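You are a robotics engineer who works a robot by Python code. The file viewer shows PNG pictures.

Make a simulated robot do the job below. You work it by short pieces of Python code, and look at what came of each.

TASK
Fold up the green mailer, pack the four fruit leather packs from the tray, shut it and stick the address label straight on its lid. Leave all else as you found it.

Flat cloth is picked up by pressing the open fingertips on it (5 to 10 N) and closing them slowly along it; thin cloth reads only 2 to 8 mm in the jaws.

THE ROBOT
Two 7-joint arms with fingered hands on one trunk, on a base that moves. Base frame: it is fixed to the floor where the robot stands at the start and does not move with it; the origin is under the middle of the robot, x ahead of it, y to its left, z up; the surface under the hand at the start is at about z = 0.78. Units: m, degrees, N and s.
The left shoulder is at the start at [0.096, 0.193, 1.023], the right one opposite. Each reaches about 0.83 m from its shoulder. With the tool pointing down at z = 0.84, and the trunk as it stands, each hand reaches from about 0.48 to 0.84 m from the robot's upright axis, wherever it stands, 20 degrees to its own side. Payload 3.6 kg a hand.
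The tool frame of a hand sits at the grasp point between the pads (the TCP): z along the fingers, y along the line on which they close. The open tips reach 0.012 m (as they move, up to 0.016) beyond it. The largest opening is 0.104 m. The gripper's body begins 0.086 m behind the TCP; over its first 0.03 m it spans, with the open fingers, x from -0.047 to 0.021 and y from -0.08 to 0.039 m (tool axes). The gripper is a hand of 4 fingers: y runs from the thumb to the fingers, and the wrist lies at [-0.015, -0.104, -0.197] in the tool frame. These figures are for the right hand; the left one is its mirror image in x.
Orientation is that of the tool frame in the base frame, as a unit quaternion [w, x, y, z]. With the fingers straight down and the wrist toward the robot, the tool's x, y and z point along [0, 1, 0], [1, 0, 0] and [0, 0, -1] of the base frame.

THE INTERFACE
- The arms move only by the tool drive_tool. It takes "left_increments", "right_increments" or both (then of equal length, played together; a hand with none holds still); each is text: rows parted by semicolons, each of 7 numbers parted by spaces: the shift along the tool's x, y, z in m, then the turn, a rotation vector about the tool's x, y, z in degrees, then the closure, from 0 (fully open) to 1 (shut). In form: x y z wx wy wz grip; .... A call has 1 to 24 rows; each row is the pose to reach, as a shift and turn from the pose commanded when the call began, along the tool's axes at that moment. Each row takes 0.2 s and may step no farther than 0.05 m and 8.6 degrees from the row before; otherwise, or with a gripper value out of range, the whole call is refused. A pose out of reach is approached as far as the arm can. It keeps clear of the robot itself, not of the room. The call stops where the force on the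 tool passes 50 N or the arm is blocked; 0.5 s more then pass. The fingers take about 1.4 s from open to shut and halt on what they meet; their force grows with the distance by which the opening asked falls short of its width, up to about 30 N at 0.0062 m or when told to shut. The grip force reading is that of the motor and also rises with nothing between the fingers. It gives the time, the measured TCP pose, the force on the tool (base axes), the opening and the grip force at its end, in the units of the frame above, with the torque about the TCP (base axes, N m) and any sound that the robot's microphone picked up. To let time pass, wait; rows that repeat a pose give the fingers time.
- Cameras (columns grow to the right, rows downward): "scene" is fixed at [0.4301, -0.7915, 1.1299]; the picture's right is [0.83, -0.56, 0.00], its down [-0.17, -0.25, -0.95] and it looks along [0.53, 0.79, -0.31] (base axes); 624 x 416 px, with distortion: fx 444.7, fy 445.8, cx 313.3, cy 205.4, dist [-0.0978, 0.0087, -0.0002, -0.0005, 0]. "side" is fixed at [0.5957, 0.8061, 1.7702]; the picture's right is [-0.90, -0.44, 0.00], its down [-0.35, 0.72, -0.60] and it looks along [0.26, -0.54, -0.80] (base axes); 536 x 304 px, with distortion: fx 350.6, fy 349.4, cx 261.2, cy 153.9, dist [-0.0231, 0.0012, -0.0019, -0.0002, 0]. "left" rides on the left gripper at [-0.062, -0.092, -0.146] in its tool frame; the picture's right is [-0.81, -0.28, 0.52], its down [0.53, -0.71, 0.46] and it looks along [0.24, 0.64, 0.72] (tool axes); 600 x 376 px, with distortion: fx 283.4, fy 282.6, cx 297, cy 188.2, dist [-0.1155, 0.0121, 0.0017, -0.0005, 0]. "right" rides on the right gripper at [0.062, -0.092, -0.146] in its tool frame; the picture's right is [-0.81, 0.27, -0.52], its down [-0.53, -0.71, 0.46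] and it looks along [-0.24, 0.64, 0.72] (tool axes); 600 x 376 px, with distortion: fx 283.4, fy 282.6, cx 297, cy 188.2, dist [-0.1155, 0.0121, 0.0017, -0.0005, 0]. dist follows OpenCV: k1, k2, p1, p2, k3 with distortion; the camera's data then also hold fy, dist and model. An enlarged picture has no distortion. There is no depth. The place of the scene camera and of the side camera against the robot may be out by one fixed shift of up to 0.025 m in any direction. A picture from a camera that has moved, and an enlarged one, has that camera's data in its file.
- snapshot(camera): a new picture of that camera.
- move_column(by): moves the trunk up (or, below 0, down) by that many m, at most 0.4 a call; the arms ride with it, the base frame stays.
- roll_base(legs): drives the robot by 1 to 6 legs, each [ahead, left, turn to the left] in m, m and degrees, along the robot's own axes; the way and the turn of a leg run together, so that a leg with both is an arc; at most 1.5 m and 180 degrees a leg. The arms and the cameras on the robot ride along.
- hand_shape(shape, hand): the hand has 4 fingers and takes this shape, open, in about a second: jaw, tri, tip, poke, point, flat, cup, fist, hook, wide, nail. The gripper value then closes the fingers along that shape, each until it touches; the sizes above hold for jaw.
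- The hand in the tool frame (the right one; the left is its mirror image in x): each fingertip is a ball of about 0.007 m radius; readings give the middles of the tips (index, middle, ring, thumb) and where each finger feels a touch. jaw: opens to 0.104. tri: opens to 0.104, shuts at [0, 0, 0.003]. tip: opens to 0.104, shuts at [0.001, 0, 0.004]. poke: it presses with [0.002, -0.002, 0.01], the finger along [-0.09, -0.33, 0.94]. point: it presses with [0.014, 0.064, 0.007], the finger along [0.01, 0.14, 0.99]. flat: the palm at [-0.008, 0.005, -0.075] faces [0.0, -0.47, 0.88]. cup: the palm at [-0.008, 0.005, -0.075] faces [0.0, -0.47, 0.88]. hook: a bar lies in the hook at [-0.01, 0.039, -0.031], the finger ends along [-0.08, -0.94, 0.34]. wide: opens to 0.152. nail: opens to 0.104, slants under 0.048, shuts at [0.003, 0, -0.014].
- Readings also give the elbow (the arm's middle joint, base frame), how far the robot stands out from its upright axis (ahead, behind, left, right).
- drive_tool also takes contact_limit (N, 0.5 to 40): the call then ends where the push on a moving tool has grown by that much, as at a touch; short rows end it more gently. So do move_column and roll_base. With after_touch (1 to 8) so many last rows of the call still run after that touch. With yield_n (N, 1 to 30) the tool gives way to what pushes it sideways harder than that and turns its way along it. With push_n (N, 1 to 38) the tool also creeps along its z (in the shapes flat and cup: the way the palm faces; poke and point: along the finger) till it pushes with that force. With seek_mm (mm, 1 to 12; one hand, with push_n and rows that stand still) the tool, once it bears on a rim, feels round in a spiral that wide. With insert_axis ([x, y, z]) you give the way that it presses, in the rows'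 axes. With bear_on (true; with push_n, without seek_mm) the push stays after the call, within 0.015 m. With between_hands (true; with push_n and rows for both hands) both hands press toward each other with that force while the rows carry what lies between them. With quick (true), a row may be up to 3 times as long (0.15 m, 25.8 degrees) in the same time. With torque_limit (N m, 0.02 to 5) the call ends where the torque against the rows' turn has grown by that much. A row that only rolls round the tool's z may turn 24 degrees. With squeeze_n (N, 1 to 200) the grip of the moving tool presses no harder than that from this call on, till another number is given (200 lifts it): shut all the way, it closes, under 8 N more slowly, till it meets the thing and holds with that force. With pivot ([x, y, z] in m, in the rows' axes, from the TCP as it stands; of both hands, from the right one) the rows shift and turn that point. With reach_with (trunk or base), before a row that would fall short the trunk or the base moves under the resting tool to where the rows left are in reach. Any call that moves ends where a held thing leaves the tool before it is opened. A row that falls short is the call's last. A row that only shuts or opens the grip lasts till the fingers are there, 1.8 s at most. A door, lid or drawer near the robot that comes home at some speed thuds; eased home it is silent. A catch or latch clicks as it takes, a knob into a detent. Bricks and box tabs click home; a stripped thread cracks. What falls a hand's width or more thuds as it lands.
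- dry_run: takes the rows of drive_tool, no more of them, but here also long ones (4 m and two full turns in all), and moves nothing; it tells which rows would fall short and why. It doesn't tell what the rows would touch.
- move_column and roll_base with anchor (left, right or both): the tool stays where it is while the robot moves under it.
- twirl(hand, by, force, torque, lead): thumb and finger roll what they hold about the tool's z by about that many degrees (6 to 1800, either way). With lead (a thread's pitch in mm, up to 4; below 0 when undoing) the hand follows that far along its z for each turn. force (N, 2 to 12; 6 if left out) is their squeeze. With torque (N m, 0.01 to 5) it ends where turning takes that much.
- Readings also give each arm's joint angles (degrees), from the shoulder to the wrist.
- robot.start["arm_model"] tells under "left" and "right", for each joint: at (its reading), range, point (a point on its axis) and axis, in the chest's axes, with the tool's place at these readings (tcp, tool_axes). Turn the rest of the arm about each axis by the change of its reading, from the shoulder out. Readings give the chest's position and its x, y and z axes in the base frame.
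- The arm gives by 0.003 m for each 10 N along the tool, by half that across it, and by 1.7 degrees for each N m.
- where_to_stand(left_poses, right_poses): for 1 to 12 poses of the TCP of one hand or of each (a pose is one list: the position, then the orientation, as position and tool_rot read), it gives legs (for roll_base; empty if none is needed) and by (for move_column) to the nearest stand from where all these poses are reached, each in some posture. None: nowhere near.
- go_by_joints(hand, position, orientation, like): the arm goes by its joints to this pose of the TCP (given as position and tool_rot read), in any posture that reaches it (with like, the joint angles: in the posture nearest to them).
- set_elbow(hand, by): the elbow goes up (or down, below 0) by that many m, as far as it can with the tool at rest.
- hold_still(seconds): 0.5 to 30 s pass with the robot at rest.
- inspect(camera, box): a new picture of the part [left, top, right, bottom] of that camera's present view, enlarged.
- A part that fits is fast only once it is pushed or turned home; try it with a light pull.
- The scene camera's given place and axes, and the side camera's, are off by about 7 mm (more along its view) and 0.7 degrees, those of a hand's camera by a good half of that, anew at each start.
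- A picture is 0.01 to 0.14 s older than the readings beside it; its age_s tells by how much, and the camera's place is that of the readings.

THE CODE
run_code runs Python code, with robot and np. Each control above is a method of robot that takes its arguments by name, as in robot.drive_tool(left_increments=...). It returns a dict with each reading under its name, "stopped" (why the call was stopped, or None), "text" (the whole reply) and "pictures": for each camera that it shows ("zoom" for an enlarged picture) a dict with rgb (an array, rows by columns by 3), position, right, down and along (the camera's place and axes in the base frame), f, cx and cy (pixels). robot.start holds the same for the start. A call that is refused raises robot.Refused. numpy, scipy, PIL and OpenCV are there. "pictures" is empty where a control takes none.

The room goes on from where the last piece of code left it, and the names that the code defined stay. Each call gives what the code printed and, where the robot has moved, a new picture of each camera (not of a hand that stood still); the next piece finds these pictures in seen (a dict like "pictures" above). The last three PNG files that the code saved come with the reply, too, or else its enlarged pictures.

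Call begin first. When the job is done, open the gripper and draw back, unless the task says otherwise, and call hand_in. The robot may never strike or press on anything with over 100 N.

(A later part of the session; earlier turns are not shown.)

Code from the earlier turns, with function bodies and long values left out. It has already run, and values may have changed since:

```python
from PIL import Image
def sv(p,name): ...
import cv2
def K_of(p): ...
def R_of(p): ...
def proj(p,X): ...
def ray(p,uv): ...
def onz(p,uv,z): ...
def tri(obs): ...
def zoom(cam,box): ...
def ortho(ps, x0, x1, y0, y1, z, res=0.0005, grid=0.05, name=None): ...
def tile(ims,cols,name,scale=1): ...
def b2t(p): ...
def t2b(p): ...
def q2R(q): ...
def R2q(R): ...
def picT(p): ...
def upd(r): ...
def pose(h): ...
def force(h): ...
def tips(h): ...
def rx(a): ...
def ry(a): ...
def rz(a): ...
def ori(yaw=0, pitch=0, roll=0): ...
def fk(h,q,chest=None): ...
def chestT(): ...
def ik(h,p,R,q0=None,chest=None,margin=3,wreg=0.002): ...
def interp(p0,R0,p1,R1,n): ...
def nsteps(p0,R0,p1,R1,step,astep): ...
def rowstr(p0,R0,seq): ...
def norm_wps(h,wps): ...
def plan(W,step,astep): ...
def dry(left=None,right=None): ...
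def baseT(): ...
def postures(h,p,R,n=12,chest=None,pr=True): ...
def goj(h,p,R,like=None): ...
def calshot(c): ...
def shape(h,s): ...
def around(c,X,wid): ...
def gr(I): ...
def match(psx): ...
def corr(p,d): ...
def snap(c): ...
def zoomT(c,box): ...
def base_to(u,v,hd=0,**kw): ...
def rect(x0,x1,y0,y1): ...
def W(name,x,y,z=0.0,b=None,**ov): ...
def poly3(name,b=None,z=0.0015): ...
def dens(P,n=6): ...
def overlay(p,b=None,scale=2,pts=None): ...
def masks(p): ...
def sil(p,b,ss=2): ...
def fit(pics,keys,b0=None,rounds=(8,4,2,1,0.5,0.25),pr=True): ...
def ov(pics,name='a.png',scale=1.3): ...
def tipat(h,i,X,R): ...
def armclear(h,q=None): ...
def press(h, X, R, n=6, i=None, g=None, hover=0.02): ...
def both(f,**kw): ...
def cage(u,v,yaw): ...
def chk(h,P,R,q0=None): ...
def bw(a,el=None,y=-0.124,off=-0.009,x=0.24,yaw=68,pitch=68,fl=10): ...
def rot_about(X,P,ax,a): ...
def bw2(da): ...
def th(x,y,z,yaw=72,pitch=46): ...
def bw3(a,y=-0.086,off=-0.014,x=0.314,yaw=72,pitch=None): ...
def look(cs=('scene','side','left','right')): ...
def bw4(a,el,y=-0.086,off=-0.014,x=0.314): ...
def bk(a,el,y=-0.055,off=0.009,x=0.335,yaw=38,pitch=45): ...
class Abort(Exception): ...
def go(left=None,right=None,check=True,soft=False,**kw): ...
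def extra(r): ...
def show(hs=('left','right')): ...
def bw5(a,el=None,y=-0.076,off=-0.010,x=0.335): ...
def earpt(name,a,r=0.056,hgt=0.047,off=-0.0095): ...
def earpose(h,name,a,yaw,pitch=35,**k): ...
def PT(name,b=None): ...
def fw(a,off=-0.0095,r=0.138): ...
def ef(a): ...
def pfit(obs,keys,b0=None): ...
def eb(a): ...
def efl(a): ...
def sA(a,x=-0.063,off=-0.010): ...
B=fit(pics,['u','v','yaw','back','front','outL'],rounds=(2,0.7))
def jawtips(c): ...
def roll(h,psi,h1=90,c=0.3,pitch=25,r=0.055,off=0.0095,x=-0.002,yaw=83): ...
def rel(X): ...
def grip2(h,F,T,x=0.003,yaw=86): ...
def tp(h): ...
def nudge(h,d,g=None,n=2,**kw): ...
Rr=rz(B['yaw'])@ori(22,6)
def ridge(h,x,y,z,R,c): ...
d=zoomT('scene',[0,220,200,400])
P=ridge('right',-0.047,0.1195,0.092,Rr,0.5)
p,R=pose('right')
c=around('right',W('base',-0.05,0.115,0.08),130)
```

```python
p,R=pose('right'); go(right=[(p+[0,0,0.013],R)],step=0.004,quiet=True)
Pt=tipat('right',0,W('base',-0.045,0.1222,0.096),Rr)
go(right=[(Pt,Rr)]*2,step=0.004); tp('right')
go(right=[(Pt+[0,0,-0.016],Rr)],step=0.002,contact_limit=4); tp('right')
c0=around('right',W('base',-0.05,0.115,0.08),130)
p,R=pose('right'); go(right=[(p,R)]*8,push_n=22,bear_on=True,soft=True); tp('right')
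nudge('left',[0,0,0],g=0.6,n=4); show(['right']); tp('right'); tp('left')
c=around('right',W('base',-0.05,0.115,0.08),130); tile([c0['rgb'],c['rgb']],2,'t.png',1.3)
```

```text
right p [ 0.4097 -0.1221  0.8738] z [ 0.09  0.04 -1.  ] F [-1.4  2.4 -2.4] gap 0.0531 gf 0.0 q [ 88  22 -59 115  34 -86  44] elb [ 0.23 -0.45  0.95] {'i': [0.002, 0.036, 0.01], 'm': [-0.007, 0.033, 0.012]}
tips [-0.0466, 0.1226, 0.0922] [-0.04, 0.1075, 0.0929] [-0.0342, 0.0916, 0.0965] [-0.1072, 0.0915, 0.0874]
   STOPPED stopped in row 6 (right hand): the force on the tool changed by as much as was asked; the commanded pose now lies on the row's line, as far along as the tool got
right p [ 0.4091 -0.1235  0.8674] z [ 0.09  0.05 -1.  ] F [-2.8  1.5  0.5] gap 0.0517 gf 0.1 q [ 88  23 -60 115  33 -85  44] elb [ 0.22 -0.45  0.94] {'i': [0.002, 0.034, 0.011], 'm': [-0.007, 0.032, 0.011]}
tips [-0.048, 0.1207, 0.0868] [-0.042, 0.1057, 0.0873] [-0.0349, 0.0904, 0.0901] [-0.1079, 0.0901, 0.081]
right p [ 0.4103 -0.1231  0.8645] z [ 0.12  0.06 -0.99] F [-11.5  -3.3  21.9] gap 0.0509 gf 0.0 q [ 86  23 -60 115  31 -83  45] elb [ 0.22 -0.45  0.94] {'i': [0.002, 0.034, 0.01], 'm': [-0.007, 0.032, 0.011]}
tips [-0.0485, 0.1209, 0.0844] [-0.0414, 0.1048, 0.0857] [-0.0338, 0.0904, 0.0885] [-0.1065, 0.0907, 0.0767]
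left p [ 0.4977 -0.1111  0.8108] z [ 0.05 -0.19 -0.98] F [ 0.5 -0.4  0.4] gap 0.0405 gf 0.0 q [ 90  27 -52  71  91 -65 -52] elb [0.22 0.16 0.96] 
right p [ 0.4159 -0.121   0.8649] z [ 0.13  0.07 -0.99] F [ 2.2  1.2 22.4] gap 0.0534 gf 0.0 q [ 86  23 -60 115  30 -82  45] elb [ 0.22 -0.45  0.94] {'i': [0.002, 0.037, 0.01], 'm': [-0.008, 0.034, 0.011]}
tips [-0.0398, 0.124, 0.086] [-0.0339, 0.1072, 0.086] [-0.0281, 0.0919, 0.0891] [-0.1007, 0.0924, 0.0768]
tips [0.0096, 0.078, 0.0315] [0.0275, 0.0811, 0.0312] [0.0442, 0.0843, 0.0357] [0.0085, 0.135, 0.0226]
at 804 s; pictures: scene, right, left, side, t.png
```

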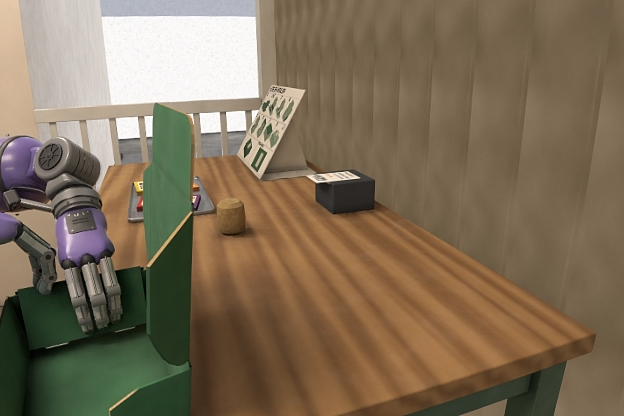

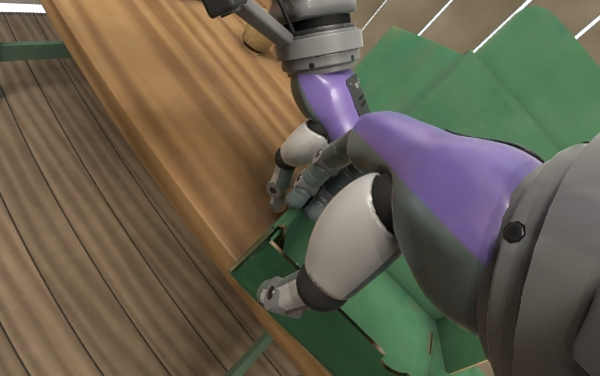

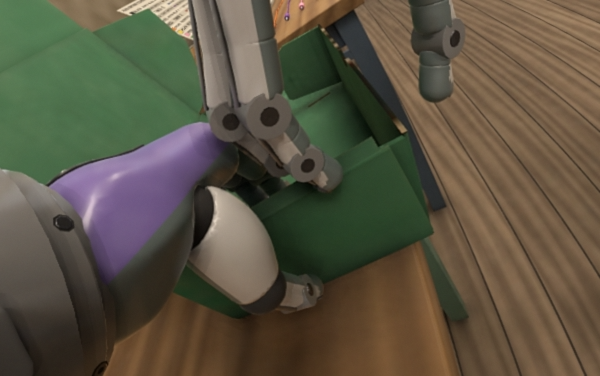

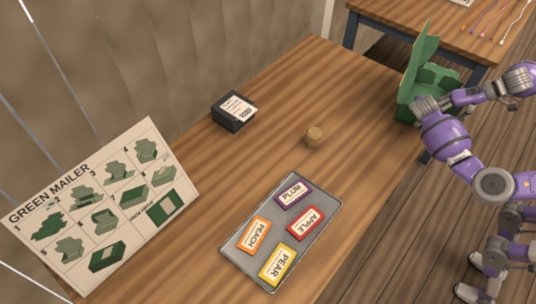

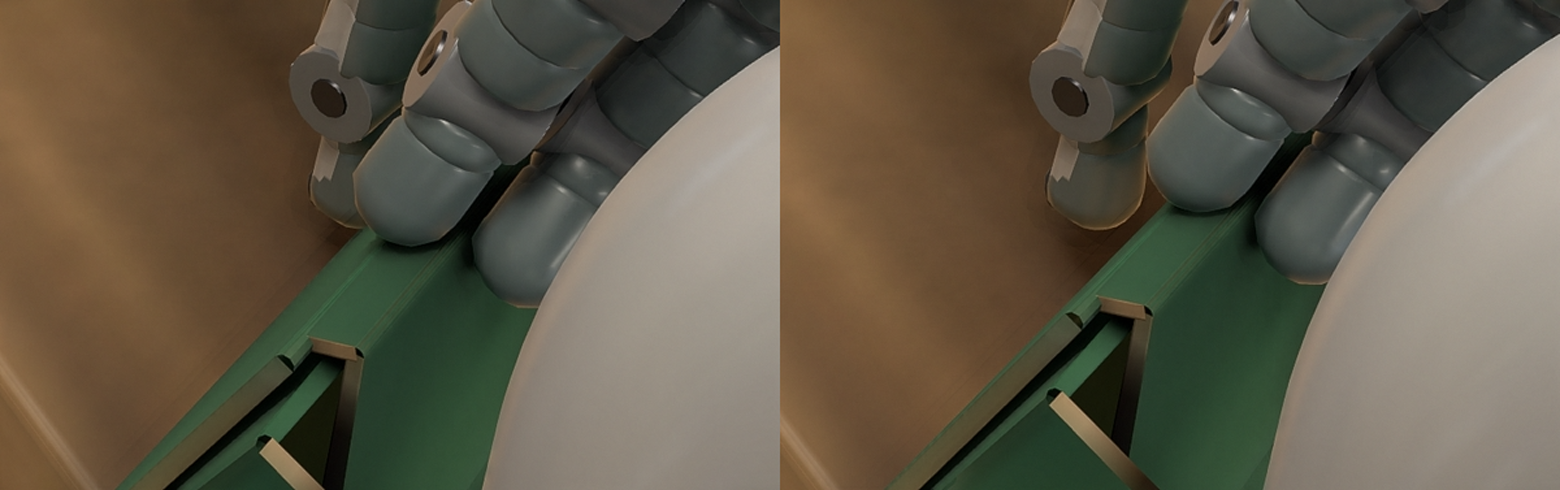

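```python
import inspect as _i
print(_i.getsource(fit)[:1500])
pl=snap('left'); pr=snap('right'); a=around('side',W('base',0,0,0.1),170); b=zoomT('scene',[0,80,330,416])
B0=dict(B)
fit([pl,pr,a,b],['u','v','yaw','back','front'],3)
ov([pl,pr,a,b],'a.png',1.35); print(B)
```

```text
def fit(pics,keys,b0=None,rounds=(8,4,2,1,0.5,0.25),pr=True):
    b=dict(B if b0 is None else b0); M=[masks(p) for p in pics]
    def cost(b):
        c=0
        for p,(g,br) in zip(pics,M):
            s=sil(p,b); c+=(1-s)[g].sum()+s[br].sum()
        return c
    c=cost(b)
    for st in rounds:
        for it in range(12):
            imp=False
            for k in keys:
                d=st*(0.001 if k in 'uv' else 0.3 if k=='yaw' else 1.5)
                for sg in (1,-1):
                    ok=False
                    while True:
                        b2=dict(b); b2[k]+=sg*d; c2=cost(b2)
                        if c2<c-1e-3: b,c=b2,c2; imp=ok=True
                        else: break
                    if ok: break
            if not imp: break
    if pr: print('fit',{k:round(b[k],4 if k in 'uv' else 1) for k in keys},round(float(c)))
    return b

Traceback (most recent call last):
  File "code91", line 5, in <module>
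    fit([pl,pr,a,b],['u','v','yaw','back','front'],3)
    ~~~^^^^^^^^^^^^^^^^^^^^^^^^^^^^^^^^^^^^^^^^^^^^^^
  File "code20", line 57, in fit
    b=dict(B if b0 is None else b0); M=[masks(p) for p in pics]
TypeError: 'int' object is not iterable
at 804 s; pictures: 1115_zoom.png, 1116_zoom.png
```

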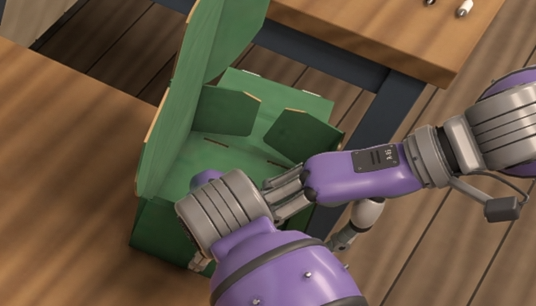

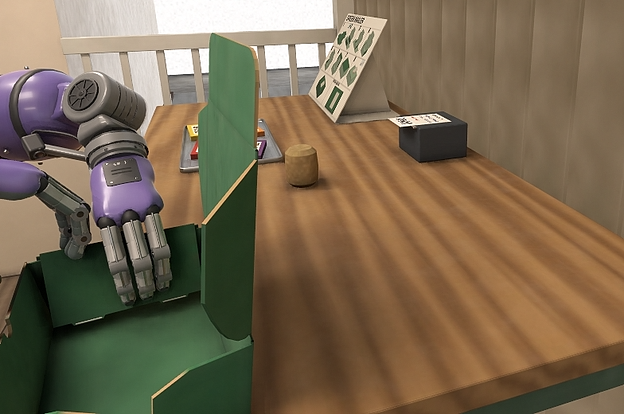

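```python
B.update(spL=48,inL=103)
B.update(fit([pl,pr,a,b],['u','v','yaw','back','front']))
ov([pl,pr,a,b],'a.png',1.35); print(B); tp('left'); tp('right')
```

```text
fit {'u': 0.5092, 'v': -0.2225, 'yaw': 7.8, 'back': 83.5, 'front': 84.5} 8388
{'u': 0.5092499999999996, 'v': -0.2225, 'yaw': 7.824152298727568, 'front': 84.5, 'back': 83.5, 'lid': 0, 'tuck': 0, 'efL': 76, 'ebL': 80, 'flL': 0.0, 'outL': 90, 'spL': 48, 'inL': 103, 'efR': 73.88675277104777, 'ebR': 75.65164700498869, 'flR': 39.0, 'outR': 0, 'spR': -0.75, 'inR': 0.0}
tips [-0.0012, 0.0824, 0.0315] [0.0169, 0.0846, 0.0312] [0.0337, 0.087, 0.0357] [0.0006, 0.1394, 0.0226]
tips [-0.0481, 0.1309, 0.086] [-0.0431, 0.1138, 0.086] [-0.0381, 0.0983, 0.0891] [-0.1105, 0.1024, 0.0768]
at 804 s; pictures: a.png
```

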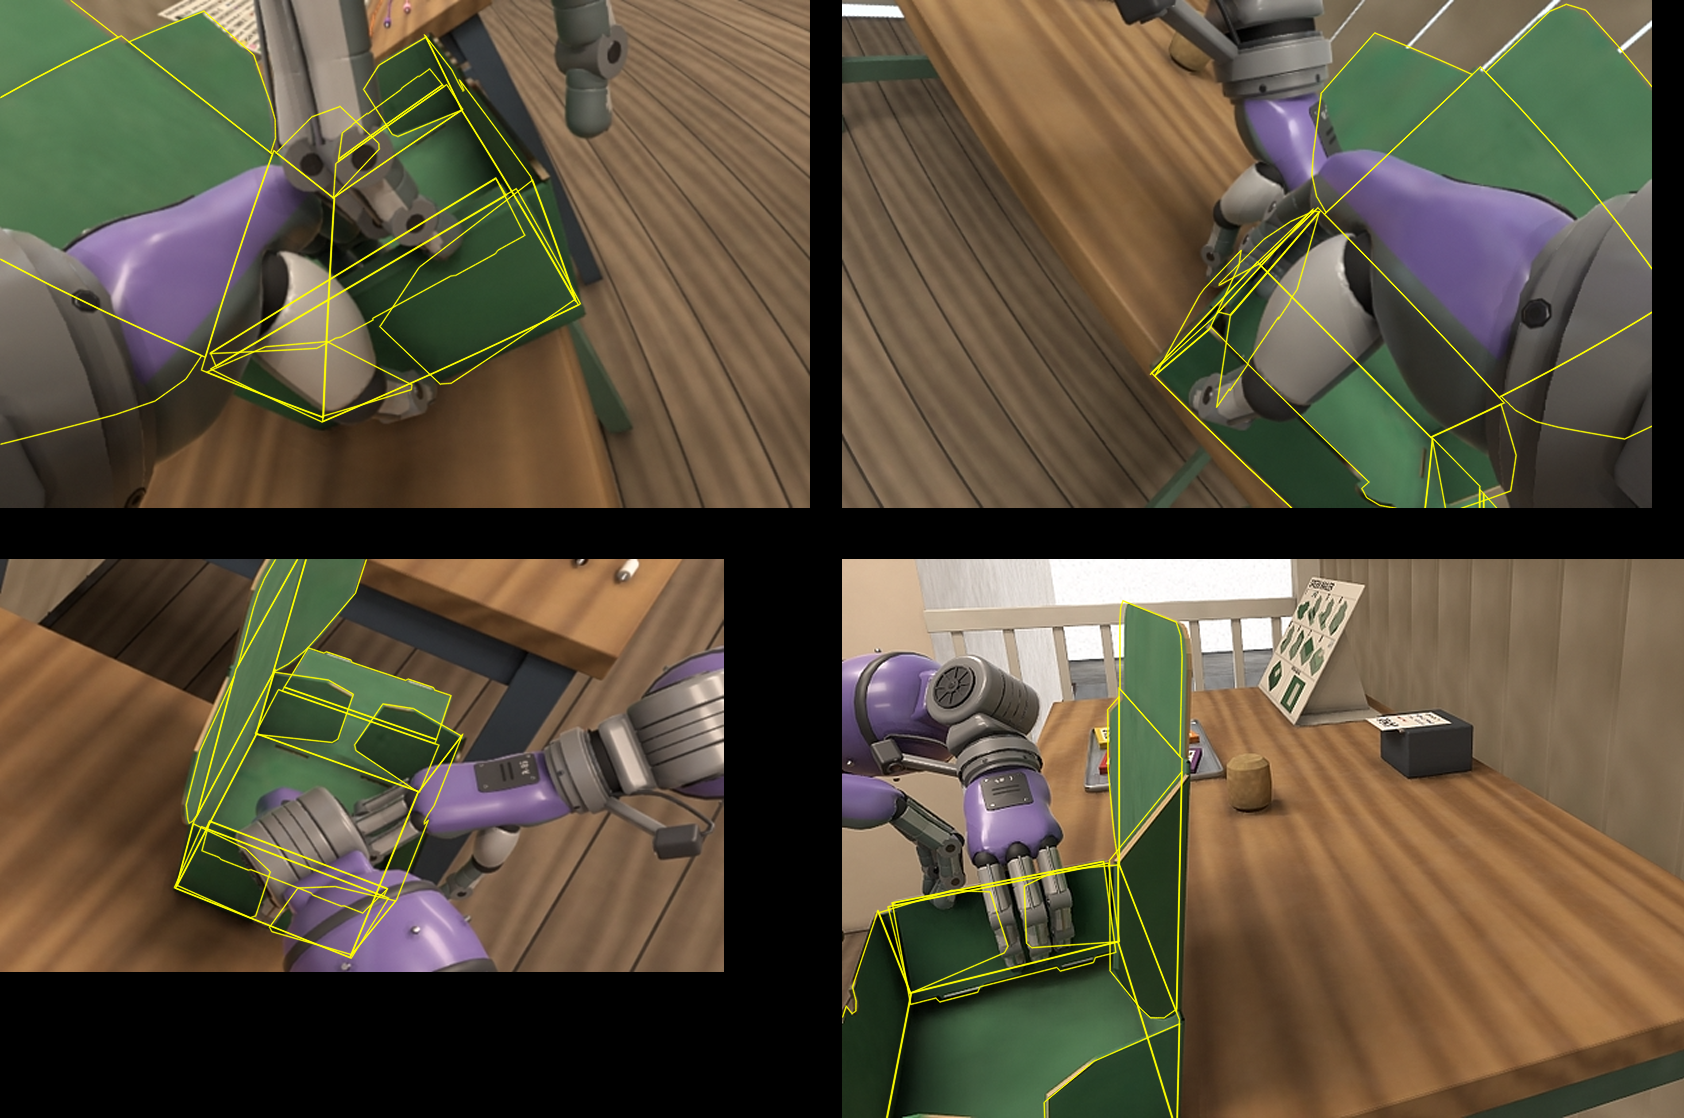

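```python
B['v']+=0.0035
nudge('left',[0.003,0,0],g=0.68,n=4,squeeze_n=5); tp('left')
p,R=pose('right'); go(right=[(p+[0,0,0.012],R),(p+[0,0,0.025],R)],step=0.005); show(['left']); tp('left')
Rr=rz(B['yaw'])@rx(-14)@ori(15,2)
print(Rr.round(2))
Pt=tipat('right',0,W('base',-0.042,0.119,0.103),Rr)
go(right=[(Pt,Rr)]*2,step=0.006); tp('right')
c=around('right',W('base',-0.05,0.115,0.085),130); d=around('left',W('base',-0.05,0.115,0.085),200); tile([overlay(c,scale=1.3),overlay(d,scale=1.3)],2,'t.png')
```

```text
left p [ 0.501  -0.1107  0.8101] z [ 0.05 -0.19 -0.98] F [-0.1  0.2  0.9] gap 0.0325 gf 2.6 q [ 90  26 -52  70  91 -66 -52] elb [0.22 0.15 0.96] {'i': [-0.006, 0.016, 0.005], 'm': [0.011, 0.017, 0.005], 'r': [0.028, 0.018, 0.002], 't': [-0.001, -0.017, 0.004]}
tips [0.0031, 0.0866, 0.0298] [0.0193, 0.0861, 0.0294] [0.0348, 0.0879, 0.034] [0.0051, 0.1316, 0.0224]
   SHORT
right p [ 0.4132 -0.1224  0.8757] z [ 0.09  0.05 -0.99] F [ 0.8  0.6 -1.6] gap 0.0485 gf 0.1 q [ 88  22 -58 114  34 -86  44] elb [ 0.22 -0.44  0.95] {'i': [0.002, 0.031, 0.011], 'm': [-0.006, 0.028, 0.01]}
Traceback (most recent call last):
  File "code93", line 3, in <module>
    p,R=pose('right'); go(right=[(p+[0,0,0.012],R),(p+[0,0,0.025],R)],step=0.005); show(['left']); tp('left')
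                       ~~^^^^^^^^^^^^^^^^^^^^^^^^^^^^^^^^^^^^^^^^^^^^^^^^^^^^^^^^
  File "code53", line 12, in go
    if r['stopped'] and not soft and ('contact_limit' not in kw or r['stopped']=='short'): raise Abort(str(r['stopped']))
                                                                                           ^^^^^^^^^^^^^^^^^^^^^^^^^^^^^^
Abort: short
at 807 s; pictures: scene, right, left, side
```

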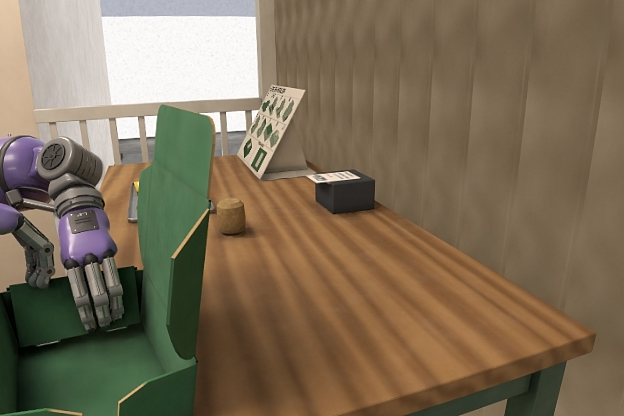

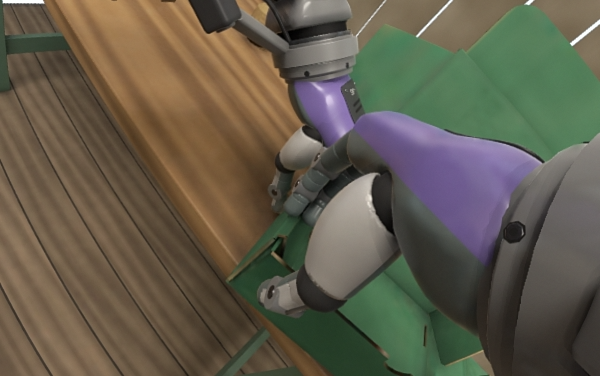

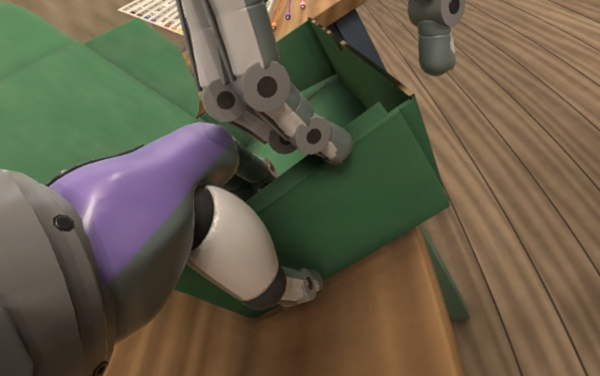

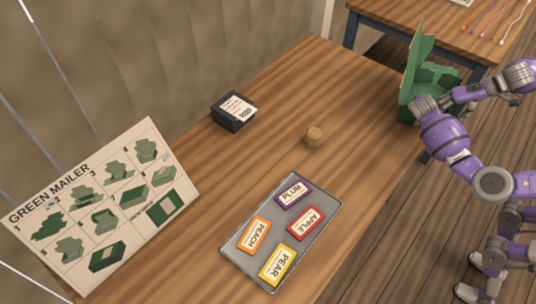

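```python
p,R=pose('right'); go(right=[(p+[0,0,-0.018],R)],step=0.002,contact_limit=6); 
p,R=pose('right'); go(right=[(p,R)]*8,push_n=25,bear_on=True,soft=True); tp('right')
for c in (0.72,0.76):
    F=force('left')
    nudge('left',[0,0.002,0],g=c,n=5,squeeze_n=5); tp('left')
show(['right']); tp('right')
c=around('right',W('base',-0.05,0.115,0.08),130); Image.fromarray(c['rgb']).save('t.png')
```

```text
STOPPED stopped in row 5 (right hand): the force on the tool changed by as much as was asked; the commanded pose now lies on the row's line, as far along as the tool got
right p [ 0.4136 -0.1231  0.8722] z [ 0.1   0.05 -0.99] F [0.7 0.1 0.8] gap 0.0533 gf 0.1 q [ 88  22 -59 114  33 -85  44] elb [ 0.22 -0.45  0.94] 
right p [ 0.416  -0.119   0.8636] z [ 0.13  0.07 -0.99] F [-5.6 -2.2 23.2] gap 0.052 gf 0.0 q [ 86  23 -59 114  30 -82  44] elb [ 0.22 -0.44  0.93] {'i': [0.002, 0.035, 0.01], 'm': [-0.006, 0.031, 0.012]}
tips [-0.0493, 0.1298, 0.0861] [-0.0454, 0.1124, 0.0836] [-0.0381, 0.0969, 0.0877] [-0.1106, 0.101, 0.0755]
left p [ 0.5002 -0.1087  0.811 ] z [ 0.05 -0.18 -0.98] F [0.3 0.4 1.1] gap 0.0279 gf 1.3 q [ 90  27 -52  70  91 -66 -52] elb [0.22 0.15 0.96] {'r': [0.028, 0.015, 0.002], 't': [-0.0, -0.017, 0.004]}
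tips [0.0019, 0.0895, 0.0303] [0.0189, 0.0903, 0.0307] [0.0344, 0.0931, 0.0334] [0.0046, 0.1336, 0.0229]
left p [ 0.5008 -0.1067  0.8105] z [ 0.05 -0.18 -0.98] F [-1.1  0.6 -0.1] gap 0.0258 gf 4.4 q [ 90  27 -52  70  91 -66 -53] elb [0.23 0.16 0.96] {'i': [-0.006, 0.013, 0.004], 'm': [0.012, 0.014, 0.005], 'r': [0.028, 0.014, 0.001], 't': [-0.001, -0.014, 0.004]}
tips [0.0018, 0.0942, 0.0313] [0.0199, 0.0925, 0.0301] [0.0353, 0.0949, 0.0342] [0.006, 0.1325, 0.023]
right p [ 0.4155 -0.1189  0.8628] z [ 0.13  0.07 -0.99] F [-6.1 -1.7 24.7] gap 0.0528 gf 0.1 q [ 86  23 -59 114  30 -82  44] elb [ 0.22 -0.45  0.93] {'i': [0.002, 0.036, 0.011], 'm': [-0.008, 0.033, 0.011]}
tips [-0.0491, 0.1277, 0.084] [-0.0442, 0.1128, 0.083] [-0.0387, 0.097, 0.0869] [-0.1111, 0.1011, 0.0747]
at 814 s; pictures: scene, right, left, side, t.png
```

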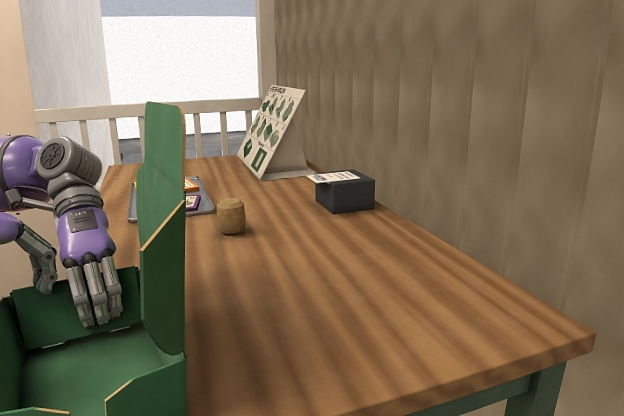

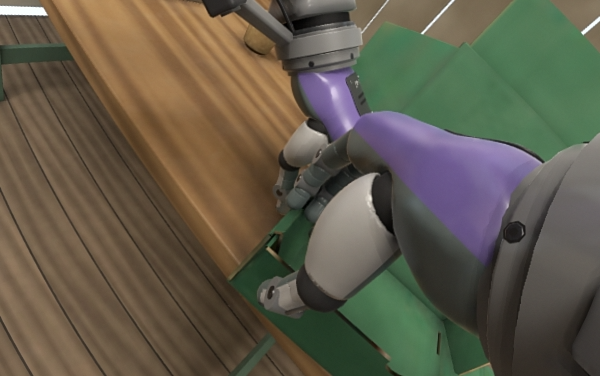

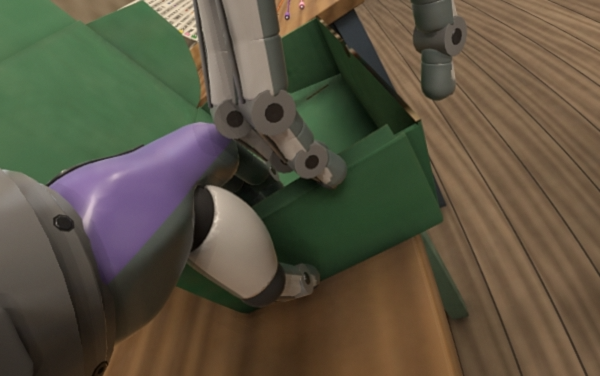

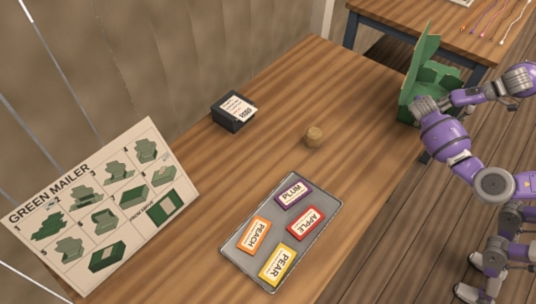

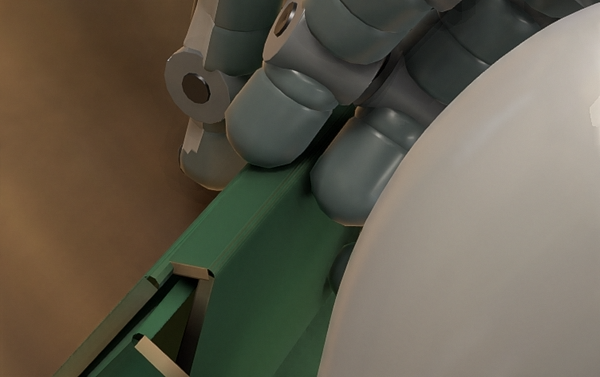

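```python
for c in (0.80,0.84,0.88):
    F=force('left')
    nudge('left',[0,0.0018,0],g=c,n=5,squeeze_n=6); tp('left')
show(['right']); tp('right')
c=around('right',W('base',-0.06,0.115,0.075),130); d=zoomT('scene',[0,230,200,400]); tile([c['rgb'],d['rgb']],2,'t.png',1.3)
```

```text
left p [ 0.4999 -0.1071  0.812 ] z [ 0.05 -0.18 -0.98] F [-1.8 -1.3  0.1] gap 0.0237 gf 5.7 q [ 90  27 -52  70  91 -66 -53] elb [0.22 0.16 0.96] {'i': [-0.005, 0.012, 0.005], 'm': [0.011, 0.014, 0.005], 'r': [0.028, 0.015, 0.001], 't': [0.0, -0.014, 0.005]}
tips [0.0014, 0.0936, 0.0311] [0.0185, 0.0932, 0.0317] [0.0351, 0.0966, 0.0356] [0.0043, 0.1315, 0.0244]
left p [ 0.5    -0.1057  0.8097] z [ 0.05 -0.18 -0.98] F [-0.5 -3.2  0.9] gap 0.0233 gf 6.1 q [ 90  27 -51  70  92 -66 -53] elb [0.22 0.16 0.96] {'i': [-0.006, 0.011, 0.005], 'm': [0.011, 0.014, 0.005], 'r': [0.027, 0.014, 0.001], 't': [-0.0, -0.013, 0.004]}
tips [0.0016, 0.095, 0.0288] [0.0187, 0.0945, 0.0294] [0.0353, 0.0978, 0.0333] [0.0042, 0.1314, 0.0224]
left p [ 0.4996 -0.1046  0.8105] z [ 0.05 -0.18 -0.98] F [ 1.7 -2.8  0.4] gap 0.0233 gf 6.1 q [ 90  27 -51  70  92 -66 -53] elb [0.22 0.16 0.96] {'i': [-0.006, 0.012, 0.005], 'm': [0.011, 0.014, 0.005], 'r': [0.029, 0.014, 0.002], 't': [0.0, -0.012, 0.004]}
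tips [0.0015, 0.0961, 0.0296] [0.0186, 0.0957, 0.0302] [0.0351, 0.0991, 0.0341] [0.0045, 0.1319, 0.0232]
right p [ 0.4156 -0.1179  0.8641] z [ 0.13  0.08 -0.99] F [-3.9  0.8 24.6] gap 0.052 gf 0.0 q [ 86  23 -59 114  30 -82  44] elb [ 0.22 -0.45  0.93] {'i': [0.002, 0.036, 0.011], 'm': [-0.006, 0.034, 0.009]}
tips [-0.0496, 0.1299, 0.0847] [-0.044, 0.1138, 0.0844] [-0.0384, 0.098, 0.0882] [-0.1109, 0.102, 0.0759]
at 818 s; pictures: scene, left, side, t.png
```

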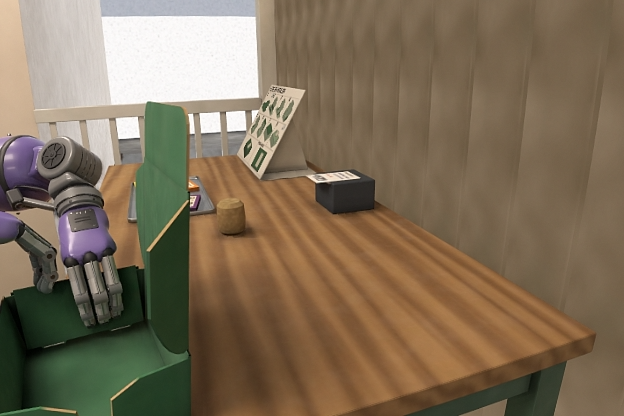

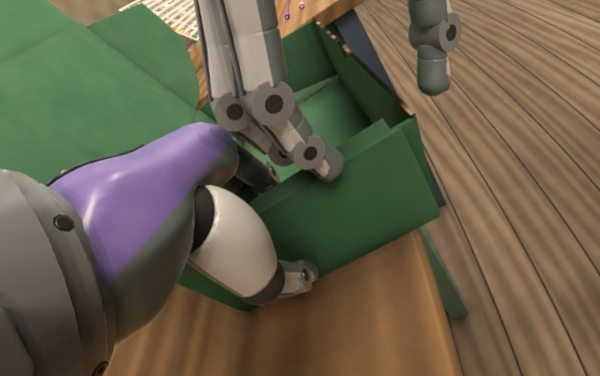

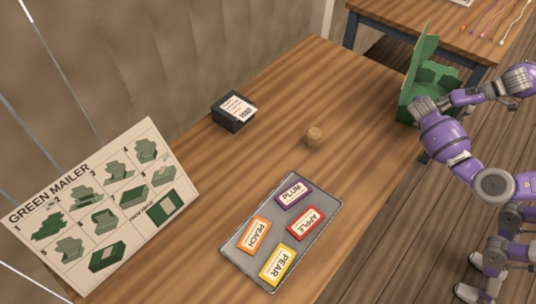

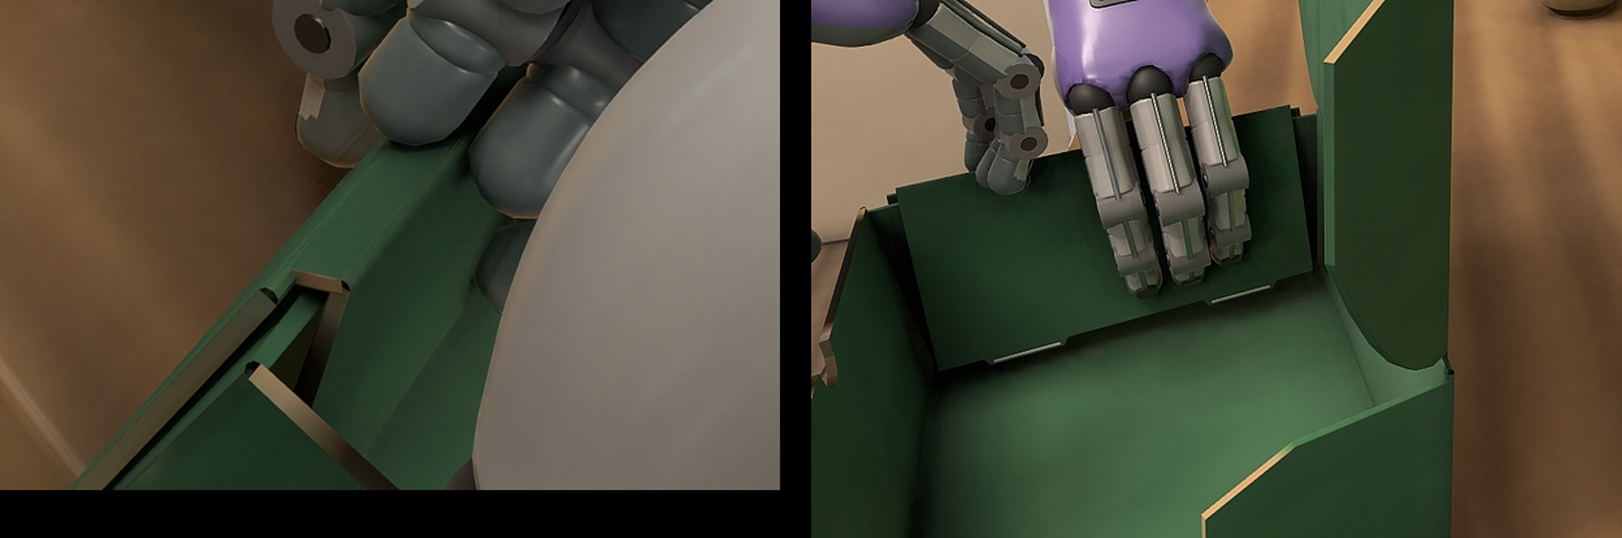

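```python
p,R=pose('right'); go(right=[(p+[0,-0.001,0],R)]*6,push_n=34,bear_on=True,soft=True); tp('right')
for k in range(3):
    nudge('left',[0,-0.0005,0],g=0.74,n=2,quiet=True)
    nudge('left',[0,0.0005,0],g=0.9,n=6,squeeze_n=9); tp('left')
show(['right']); tp('right')
c=around('right',W('base',-0.06,0.115,0.075),130); d=zoomT('scene',[0,230,200,400]); tile([c['rgb'],d['rgb']],2,'t.png',1.3)
```

```text
right p [ 0.4165 -0.1178  0.8635] z [ 0.14  0.09 -0.99] F [-4.7  0.9 32. ] gap 0.0519 gf 0.0 q [ 85  23 -59 115  29 -81  44] elb [ 0.21 -0.45  0.93] {'i': [0.002, 0.035, 0.011], 'm': [-0.005, 0.033, 0.009]}
tips [-0.0487, 0.1298, 0.0846] [-0.0432, 0.1138, 0.0843] [-0.0376, 0.098, 0.0882] [-0.1099, 0.1021, 0.0748]
left p [ 0.4996 -0.1022  0.8126] z [ 0.05 -0.18 -0.98] F [ 0.1  2.1 -0.5] gap 0.0235 gf 9.2 q [ 90  27 -51  70  92 -66 -53] elb [0.22 0.16 0.96] {'i': [-0.005, 0.014, 0.005], 'm': [0.011, 0.014, 0.005], 'r': [0.028, 0.014, 0.0], 't': [-0.001, -0.011, 0.003]}
tips [0.002, 0.0983, 0.0323] [0.019, 0.099, 0.0331] [0.0351, 0.1009, 0.036] [0.0049, 0.1329, 0.0261]
left p [ 0.4994 -0.1006  0.8109] z [ 0.05 -0.18 -0.98] F [-1.1  3.1  0. ] gap 0.0234 gf 8.7 q [ 90  27 -51  69  92 -66 -54] elb [0.22 0.16 0.96] {'i': [-0.007, 0.012, 0.003], 'm': [0.011, 0.013, 0.002], 'r': [0.028, 0.014, -0.0], 't': [-0.0, -0.009, 0.002]}
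tips [0.001, 0.1015, 0.0302] [0.0196, 0.1008, 0.0315] [0.0358, 0.1019, 0.0342] [0.005, 0.133, 0.0256]
left p [ 0.4993 -0.0995  0.8103] z [ 0.05 -0.18 -0.98] F [-0.1  4.6  0.2] gap 0.0195 gf 9.1 q [ 90  27 -51  69  92 -66 -54] elb [0.22 0.16 0.96] {'i': [-0.006, 0.008, 0.003], 'm': [0.011, 0.01, 0.002], 't': [-0.002, -0.008, 0.002]}
tips [0.0022, 0.1039, 0.0298] [0.019, 0.1054, 0.0301] [0.0351, 0.1049, 0.0324] [0.0052, 0.133, 0.025]
right p [ 0.4181 -0.1177  0.8633] z [ 0.14  0.08 -0.99] F [-3.4 -0.8 32.3] gap 0.0525 gf 0.0 q [ 85  23 -59 114  29 -81  44] elb [ 0.21 -0.45  0.93] {'i': [0.001, 0.035, 0.011], 'm': [-0.006, 0.036, 0.008]}
tips [-0.047, 0.1296, 0.0844] [-0.0413, 0.113, 0.0842] [-0.036, 0.0977, 0.088] [-0.1083, 0.102, 0.0746]
at 828 s; pictures: scene, left, side, t.png
```

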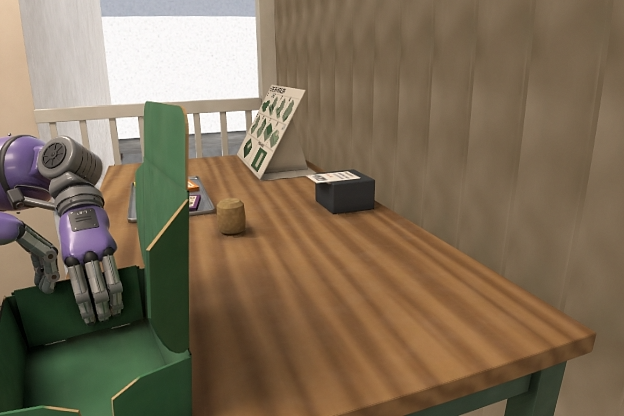

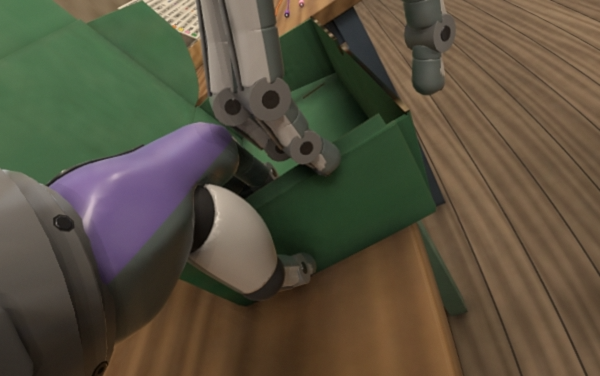

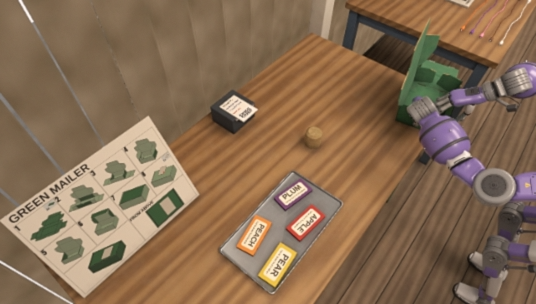

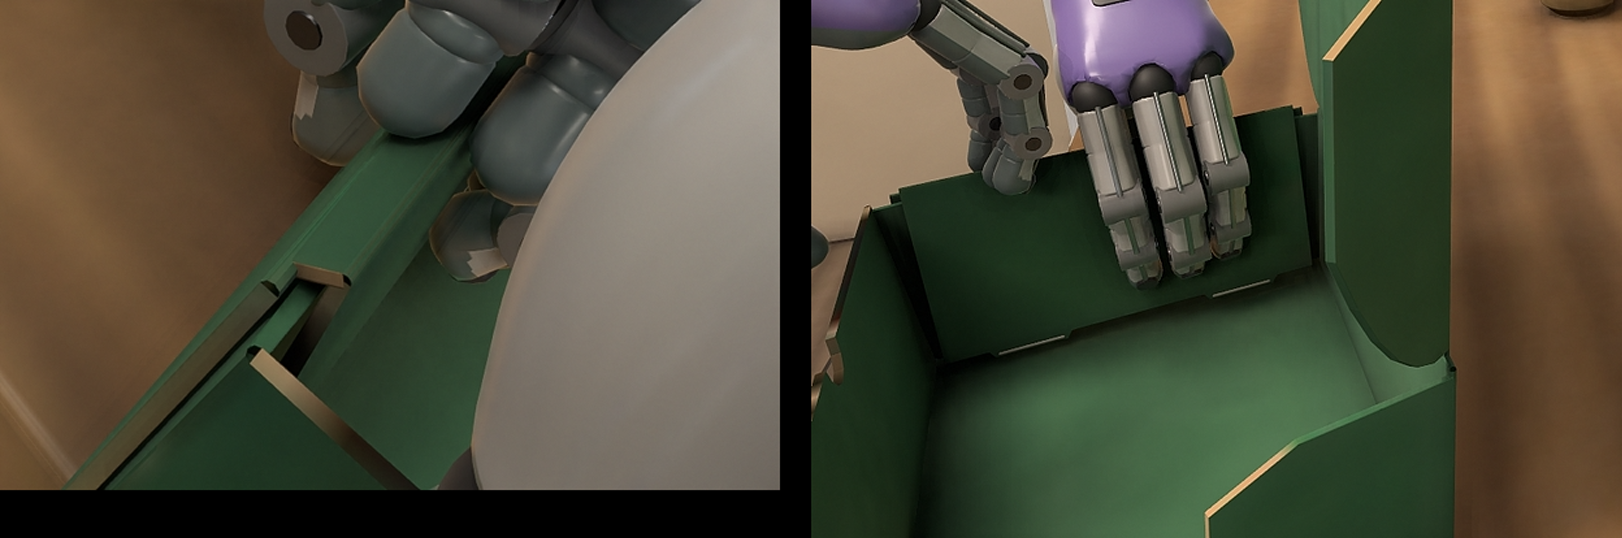

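```python
for k in range(3):
    nudge('left',[0,-0.001,0],g=0.80,n=2,quiet=True)
    r=nudge('left',[0,0.0,0],g=0.96,n=6,squeeze_n=11); tp('left')
show(['right']); tp('right')
c=around('right',W('base',-0.06,0.115,0.075),130); d=zoomT('scene',[10,280,160,380]); tile([c['rgb'],d['rgb']],2,'t.png',1.3)
```

```text
left p [ 0.4994 -0.0997  0.8099] z [ 0.05 -0.18 -0.98] F [-0.6  6.3 -0.1] gap 0.0166 gf 11.5 q [ 90  27 -51  69  92 -66 -54] elb [0.22 0.16 0.96] {'i': [-0.005, 0.006, 0.002], 'm': [0.012, 0.007, 0.002], 'r': [0.027, 0.008, 0.0], 't': [-0.0, -0.008, 0.003]}
tips [0.0025, 0.1067, 0.0292] [0.0189, 0.1074, 0.0292] [0.0355, 0.1096, 0.0321] [0.0054, 0.1322, 0.0263]
left p [ 0.4997 -0.1021  0.808 ] z [ 0.05 -0.18 -0.98] F [-0.3  4.1 -0.3] gap 0.0137 gf 11.1 q [ 90  27 -51  69  91 -66 -53] elb [0.22 0.16 0.96] {'i': [-0.004, 0.002, 0.001], 'm': [0.012, 0.003, 0.002], 't': [-0.0, -0.009, 0.003]}
tips [0.0019, 0.1089, 0.027] [0.0181, 0.1085, 0.0263] [0.0341, 0.1075, 0.0316] [0.0059, 0.1309, 0.0228]
left p [ 0.4989 -0.1021  0.8089] z [ 0.05 -0.18 -0.98] F [-1.9  3.6  0.8] gap 0.0098 gf 10.5 q [ 90  27 -51  69  91 -66 -53] elb [0.22 0.16 0.96] {'i': [-0.006, 0.0, 0.001], 'm': [0.011, 0.0, 0.001], 'r': [0.027, 0.002, -0.002], 't': [0.0, -0.01, 0.003]}
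tips [-0.0003, 0.1115, 0.0272] [0.0176, 0.1111, 0.0266] [0.0341, 0.1123, 0.0307] [0.0035, 0.1316, 0.0239]
right p [ 0.4186 -0.1189  0.864 ] z [ 0.15  0.08 -0.99] F [-2.8 -1.2 32.6] gap 0.0522 gf 0.1 q [ 85  23 -59 114  29 -81  44] elb [ 0.21 -0.45  0.93] {'i': [0.002, 0.035, 0.011], 'm': [-0.006, 0.034, 0.007]}
tips [-0.0464, 0.1275, 0.0846] [-0.0413, 0.1124, 0.0851] [-0.0358, 0.0963, 0.0888] [-0.108, 0.1008, 0.0752]
at 836 s; pictures: scene, left, side, t.png
```

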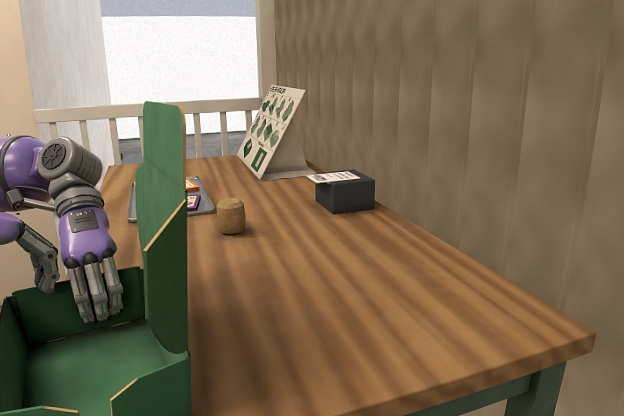

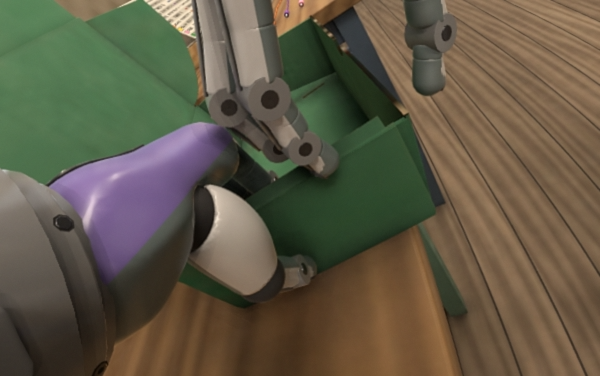

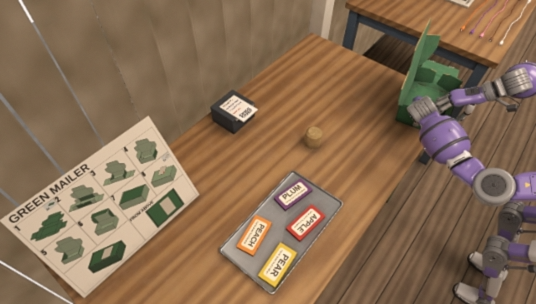

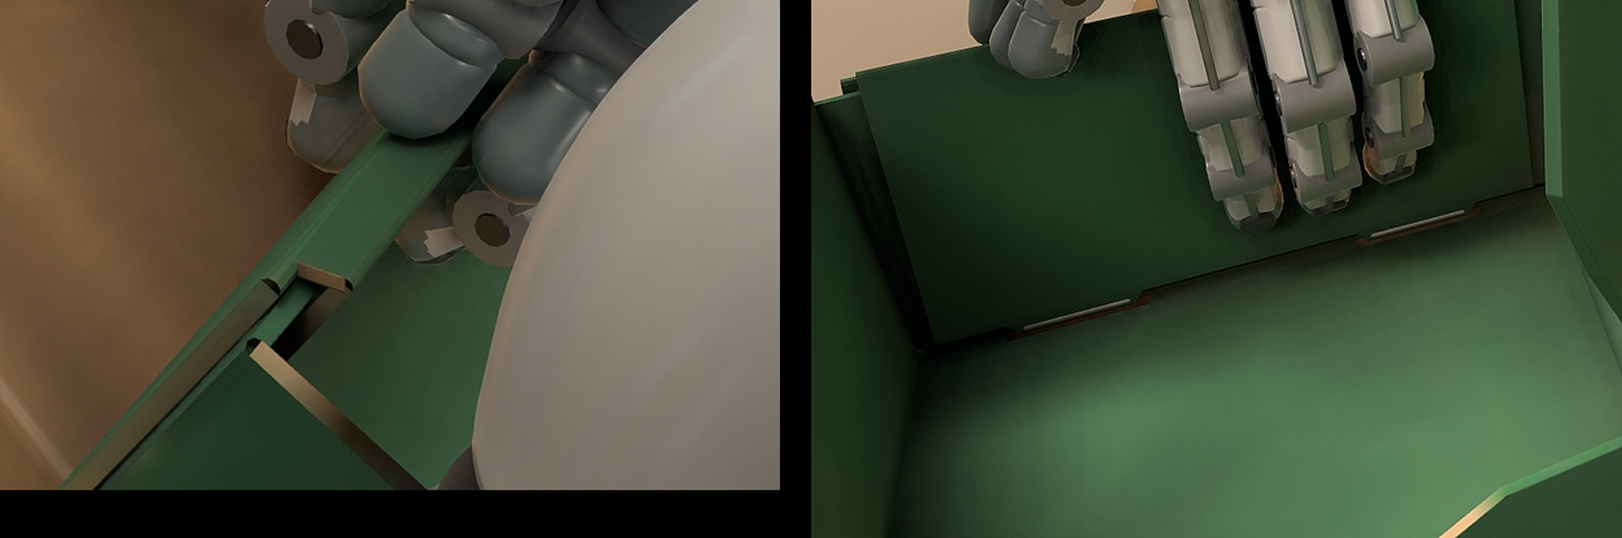

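```python
print([l for l in r['text'].split('\n') if not l.startswith(('left_','right_'))])
nudge('left',[0,0.001,0],g=1.0,n=3,squeeze_n=20)
for i in range(2):
    p,R=pose('right'); go(right=[(p+[0,0,0.011],R)],step=0.004)
p,R=pose('right'); go(right=[(p+[0,0,0.008],R)],step=0.004)
show(['left']); tp('left'); tp('right')
Rr=rz(B['yaw'])@rx(-14)@ori(15,2)
Pt=tipat('right',0,W('base',-0.042,0.1185,0.101),Rr)
go(right=[(Pt,Rr)]*2,step=0.006); tp('right')
c=around('right',W('base',-0.05,0.115,0.085),130); d=zoomT('scene',[10,260,160,360]); tile([overlay(c,scale=1.3),cv2.resize(d['rgb'],None,fx=1.3,fy=1.3)],2,'t.png')
```

```text
['clock: 835.5', "left joints allow a turn about the tool's z of: [40.0, -90.0]", 'trunk travel left (down, up): [-0.332, 0.204]', 'robot x, y, heading: [-0.1473, -0.1278, -13.9]', 'stands out: [0.659, 0.279, 0.393, 0.361]', 'chest position: [-0.0832, -0.1405, 1.1123]', 'chest axes: [[0.8194, -0.2008, -0.5369], [0.238, 0.9713, -0.0001], [0.5214, -0.1277, 0.8437]]']
left p [ 0.4993 -0.1007  0.8098] z [ 0.05 -0.18 -0.98] F [-1.5  4.1 -0.4] gap 0.0063 gf 19.6 q [ 90  27 -51  69  92 -66 -54] elb [0.22 0.16 0.96] {'i': [-0.006, 0.0, 0.002], 'm': [0.011, 0.001, 0.002], 'r': [0.028, 0.002, -0.001], 't': [-0.001, -0.009, 0.003]}
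right p [ 0.4186 -0.1197  0.8651] z [ 0.13  0.07 -0.99] F [ 0.6 -0.6 19.8] gap 0.0521 gf 0.0 q [ 86  22 -59 114  30 -82  44] elb [ 0.22 -0.45  0.94] {'i': [0.003, 0.035, 0.011], 'm': [-0.006, 0.035, 0.008]}
right p [ 0.4181 -0.122   0.8653] z [ 0.1   0.06 -0.99] F [ 1.6 -2.   4.1] gap 0.0515 gf 0.0 q [ 87  22 -59 113  32 -84  43] elb [ 0.22 -0.44  0.94] {'i': [0.003, 0.033, 0.011], 'm': [-0.007, 0.036, 0.01]}
right p [ 0.4198 -0.1211  0.8721] z [ 0.09  0.05 -0.99] F [ 0.3 -1.6  0.1] gap 0.0513 gf 0.0 q [ 88  21 -58 113  33 -86  43] elb [ 0.23 -0.44  0.94] {'m': [-0.008, 0.033, 0.012]}
left p [ 0.5021 -0.103   0.8084] z [ 0.05 -0.19 -0.98] F [-0.2  1.7  0.6] gap 0.0058 gf 19.8 q [ 90  27 -51  69  92 -66 -53] elb [0.22 0.16 0.96] {'i': [-0.007, 0.001, 0.002], 'm': [0.01, 0.001, 0.002], 'r': [0.027, 0.002, -0.0], 't': [-0.001, -0.009, 0.004]}
tips [0.0021, 0.1102, 0.0263] [0.0195, 0.1107, 0.0258] [0.0362, 0.1121, 0.0289] [0.0064, 0.1288, 0.0233]
tips [-0.0474, 0.1249, 0.0906] [-0.0394, 0.1106, 0.0902] [-0.0346, 0.0941, 0.0949] [-0.1075, 0.0984, 0.0855]
right p [ 0.423  -0.1232  0.8874] z [ 0.06 -0.22 -0.97] F [0.  0.  1.3] gap 0.0514 gf 0.0 q [  97   13  -64  105   32 -102   42] elb [ 0.25 -0.39  0.98] 
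tips [-0.0434, 0.1196, 0.1011] [-0.0371, 0.1049, 0.105] [-0.0327, 0.0896, 0.1119] [-0.1056, 0.0974, 0.1055]
at 840 s; pictures: scene, right, left, side, t.png
```

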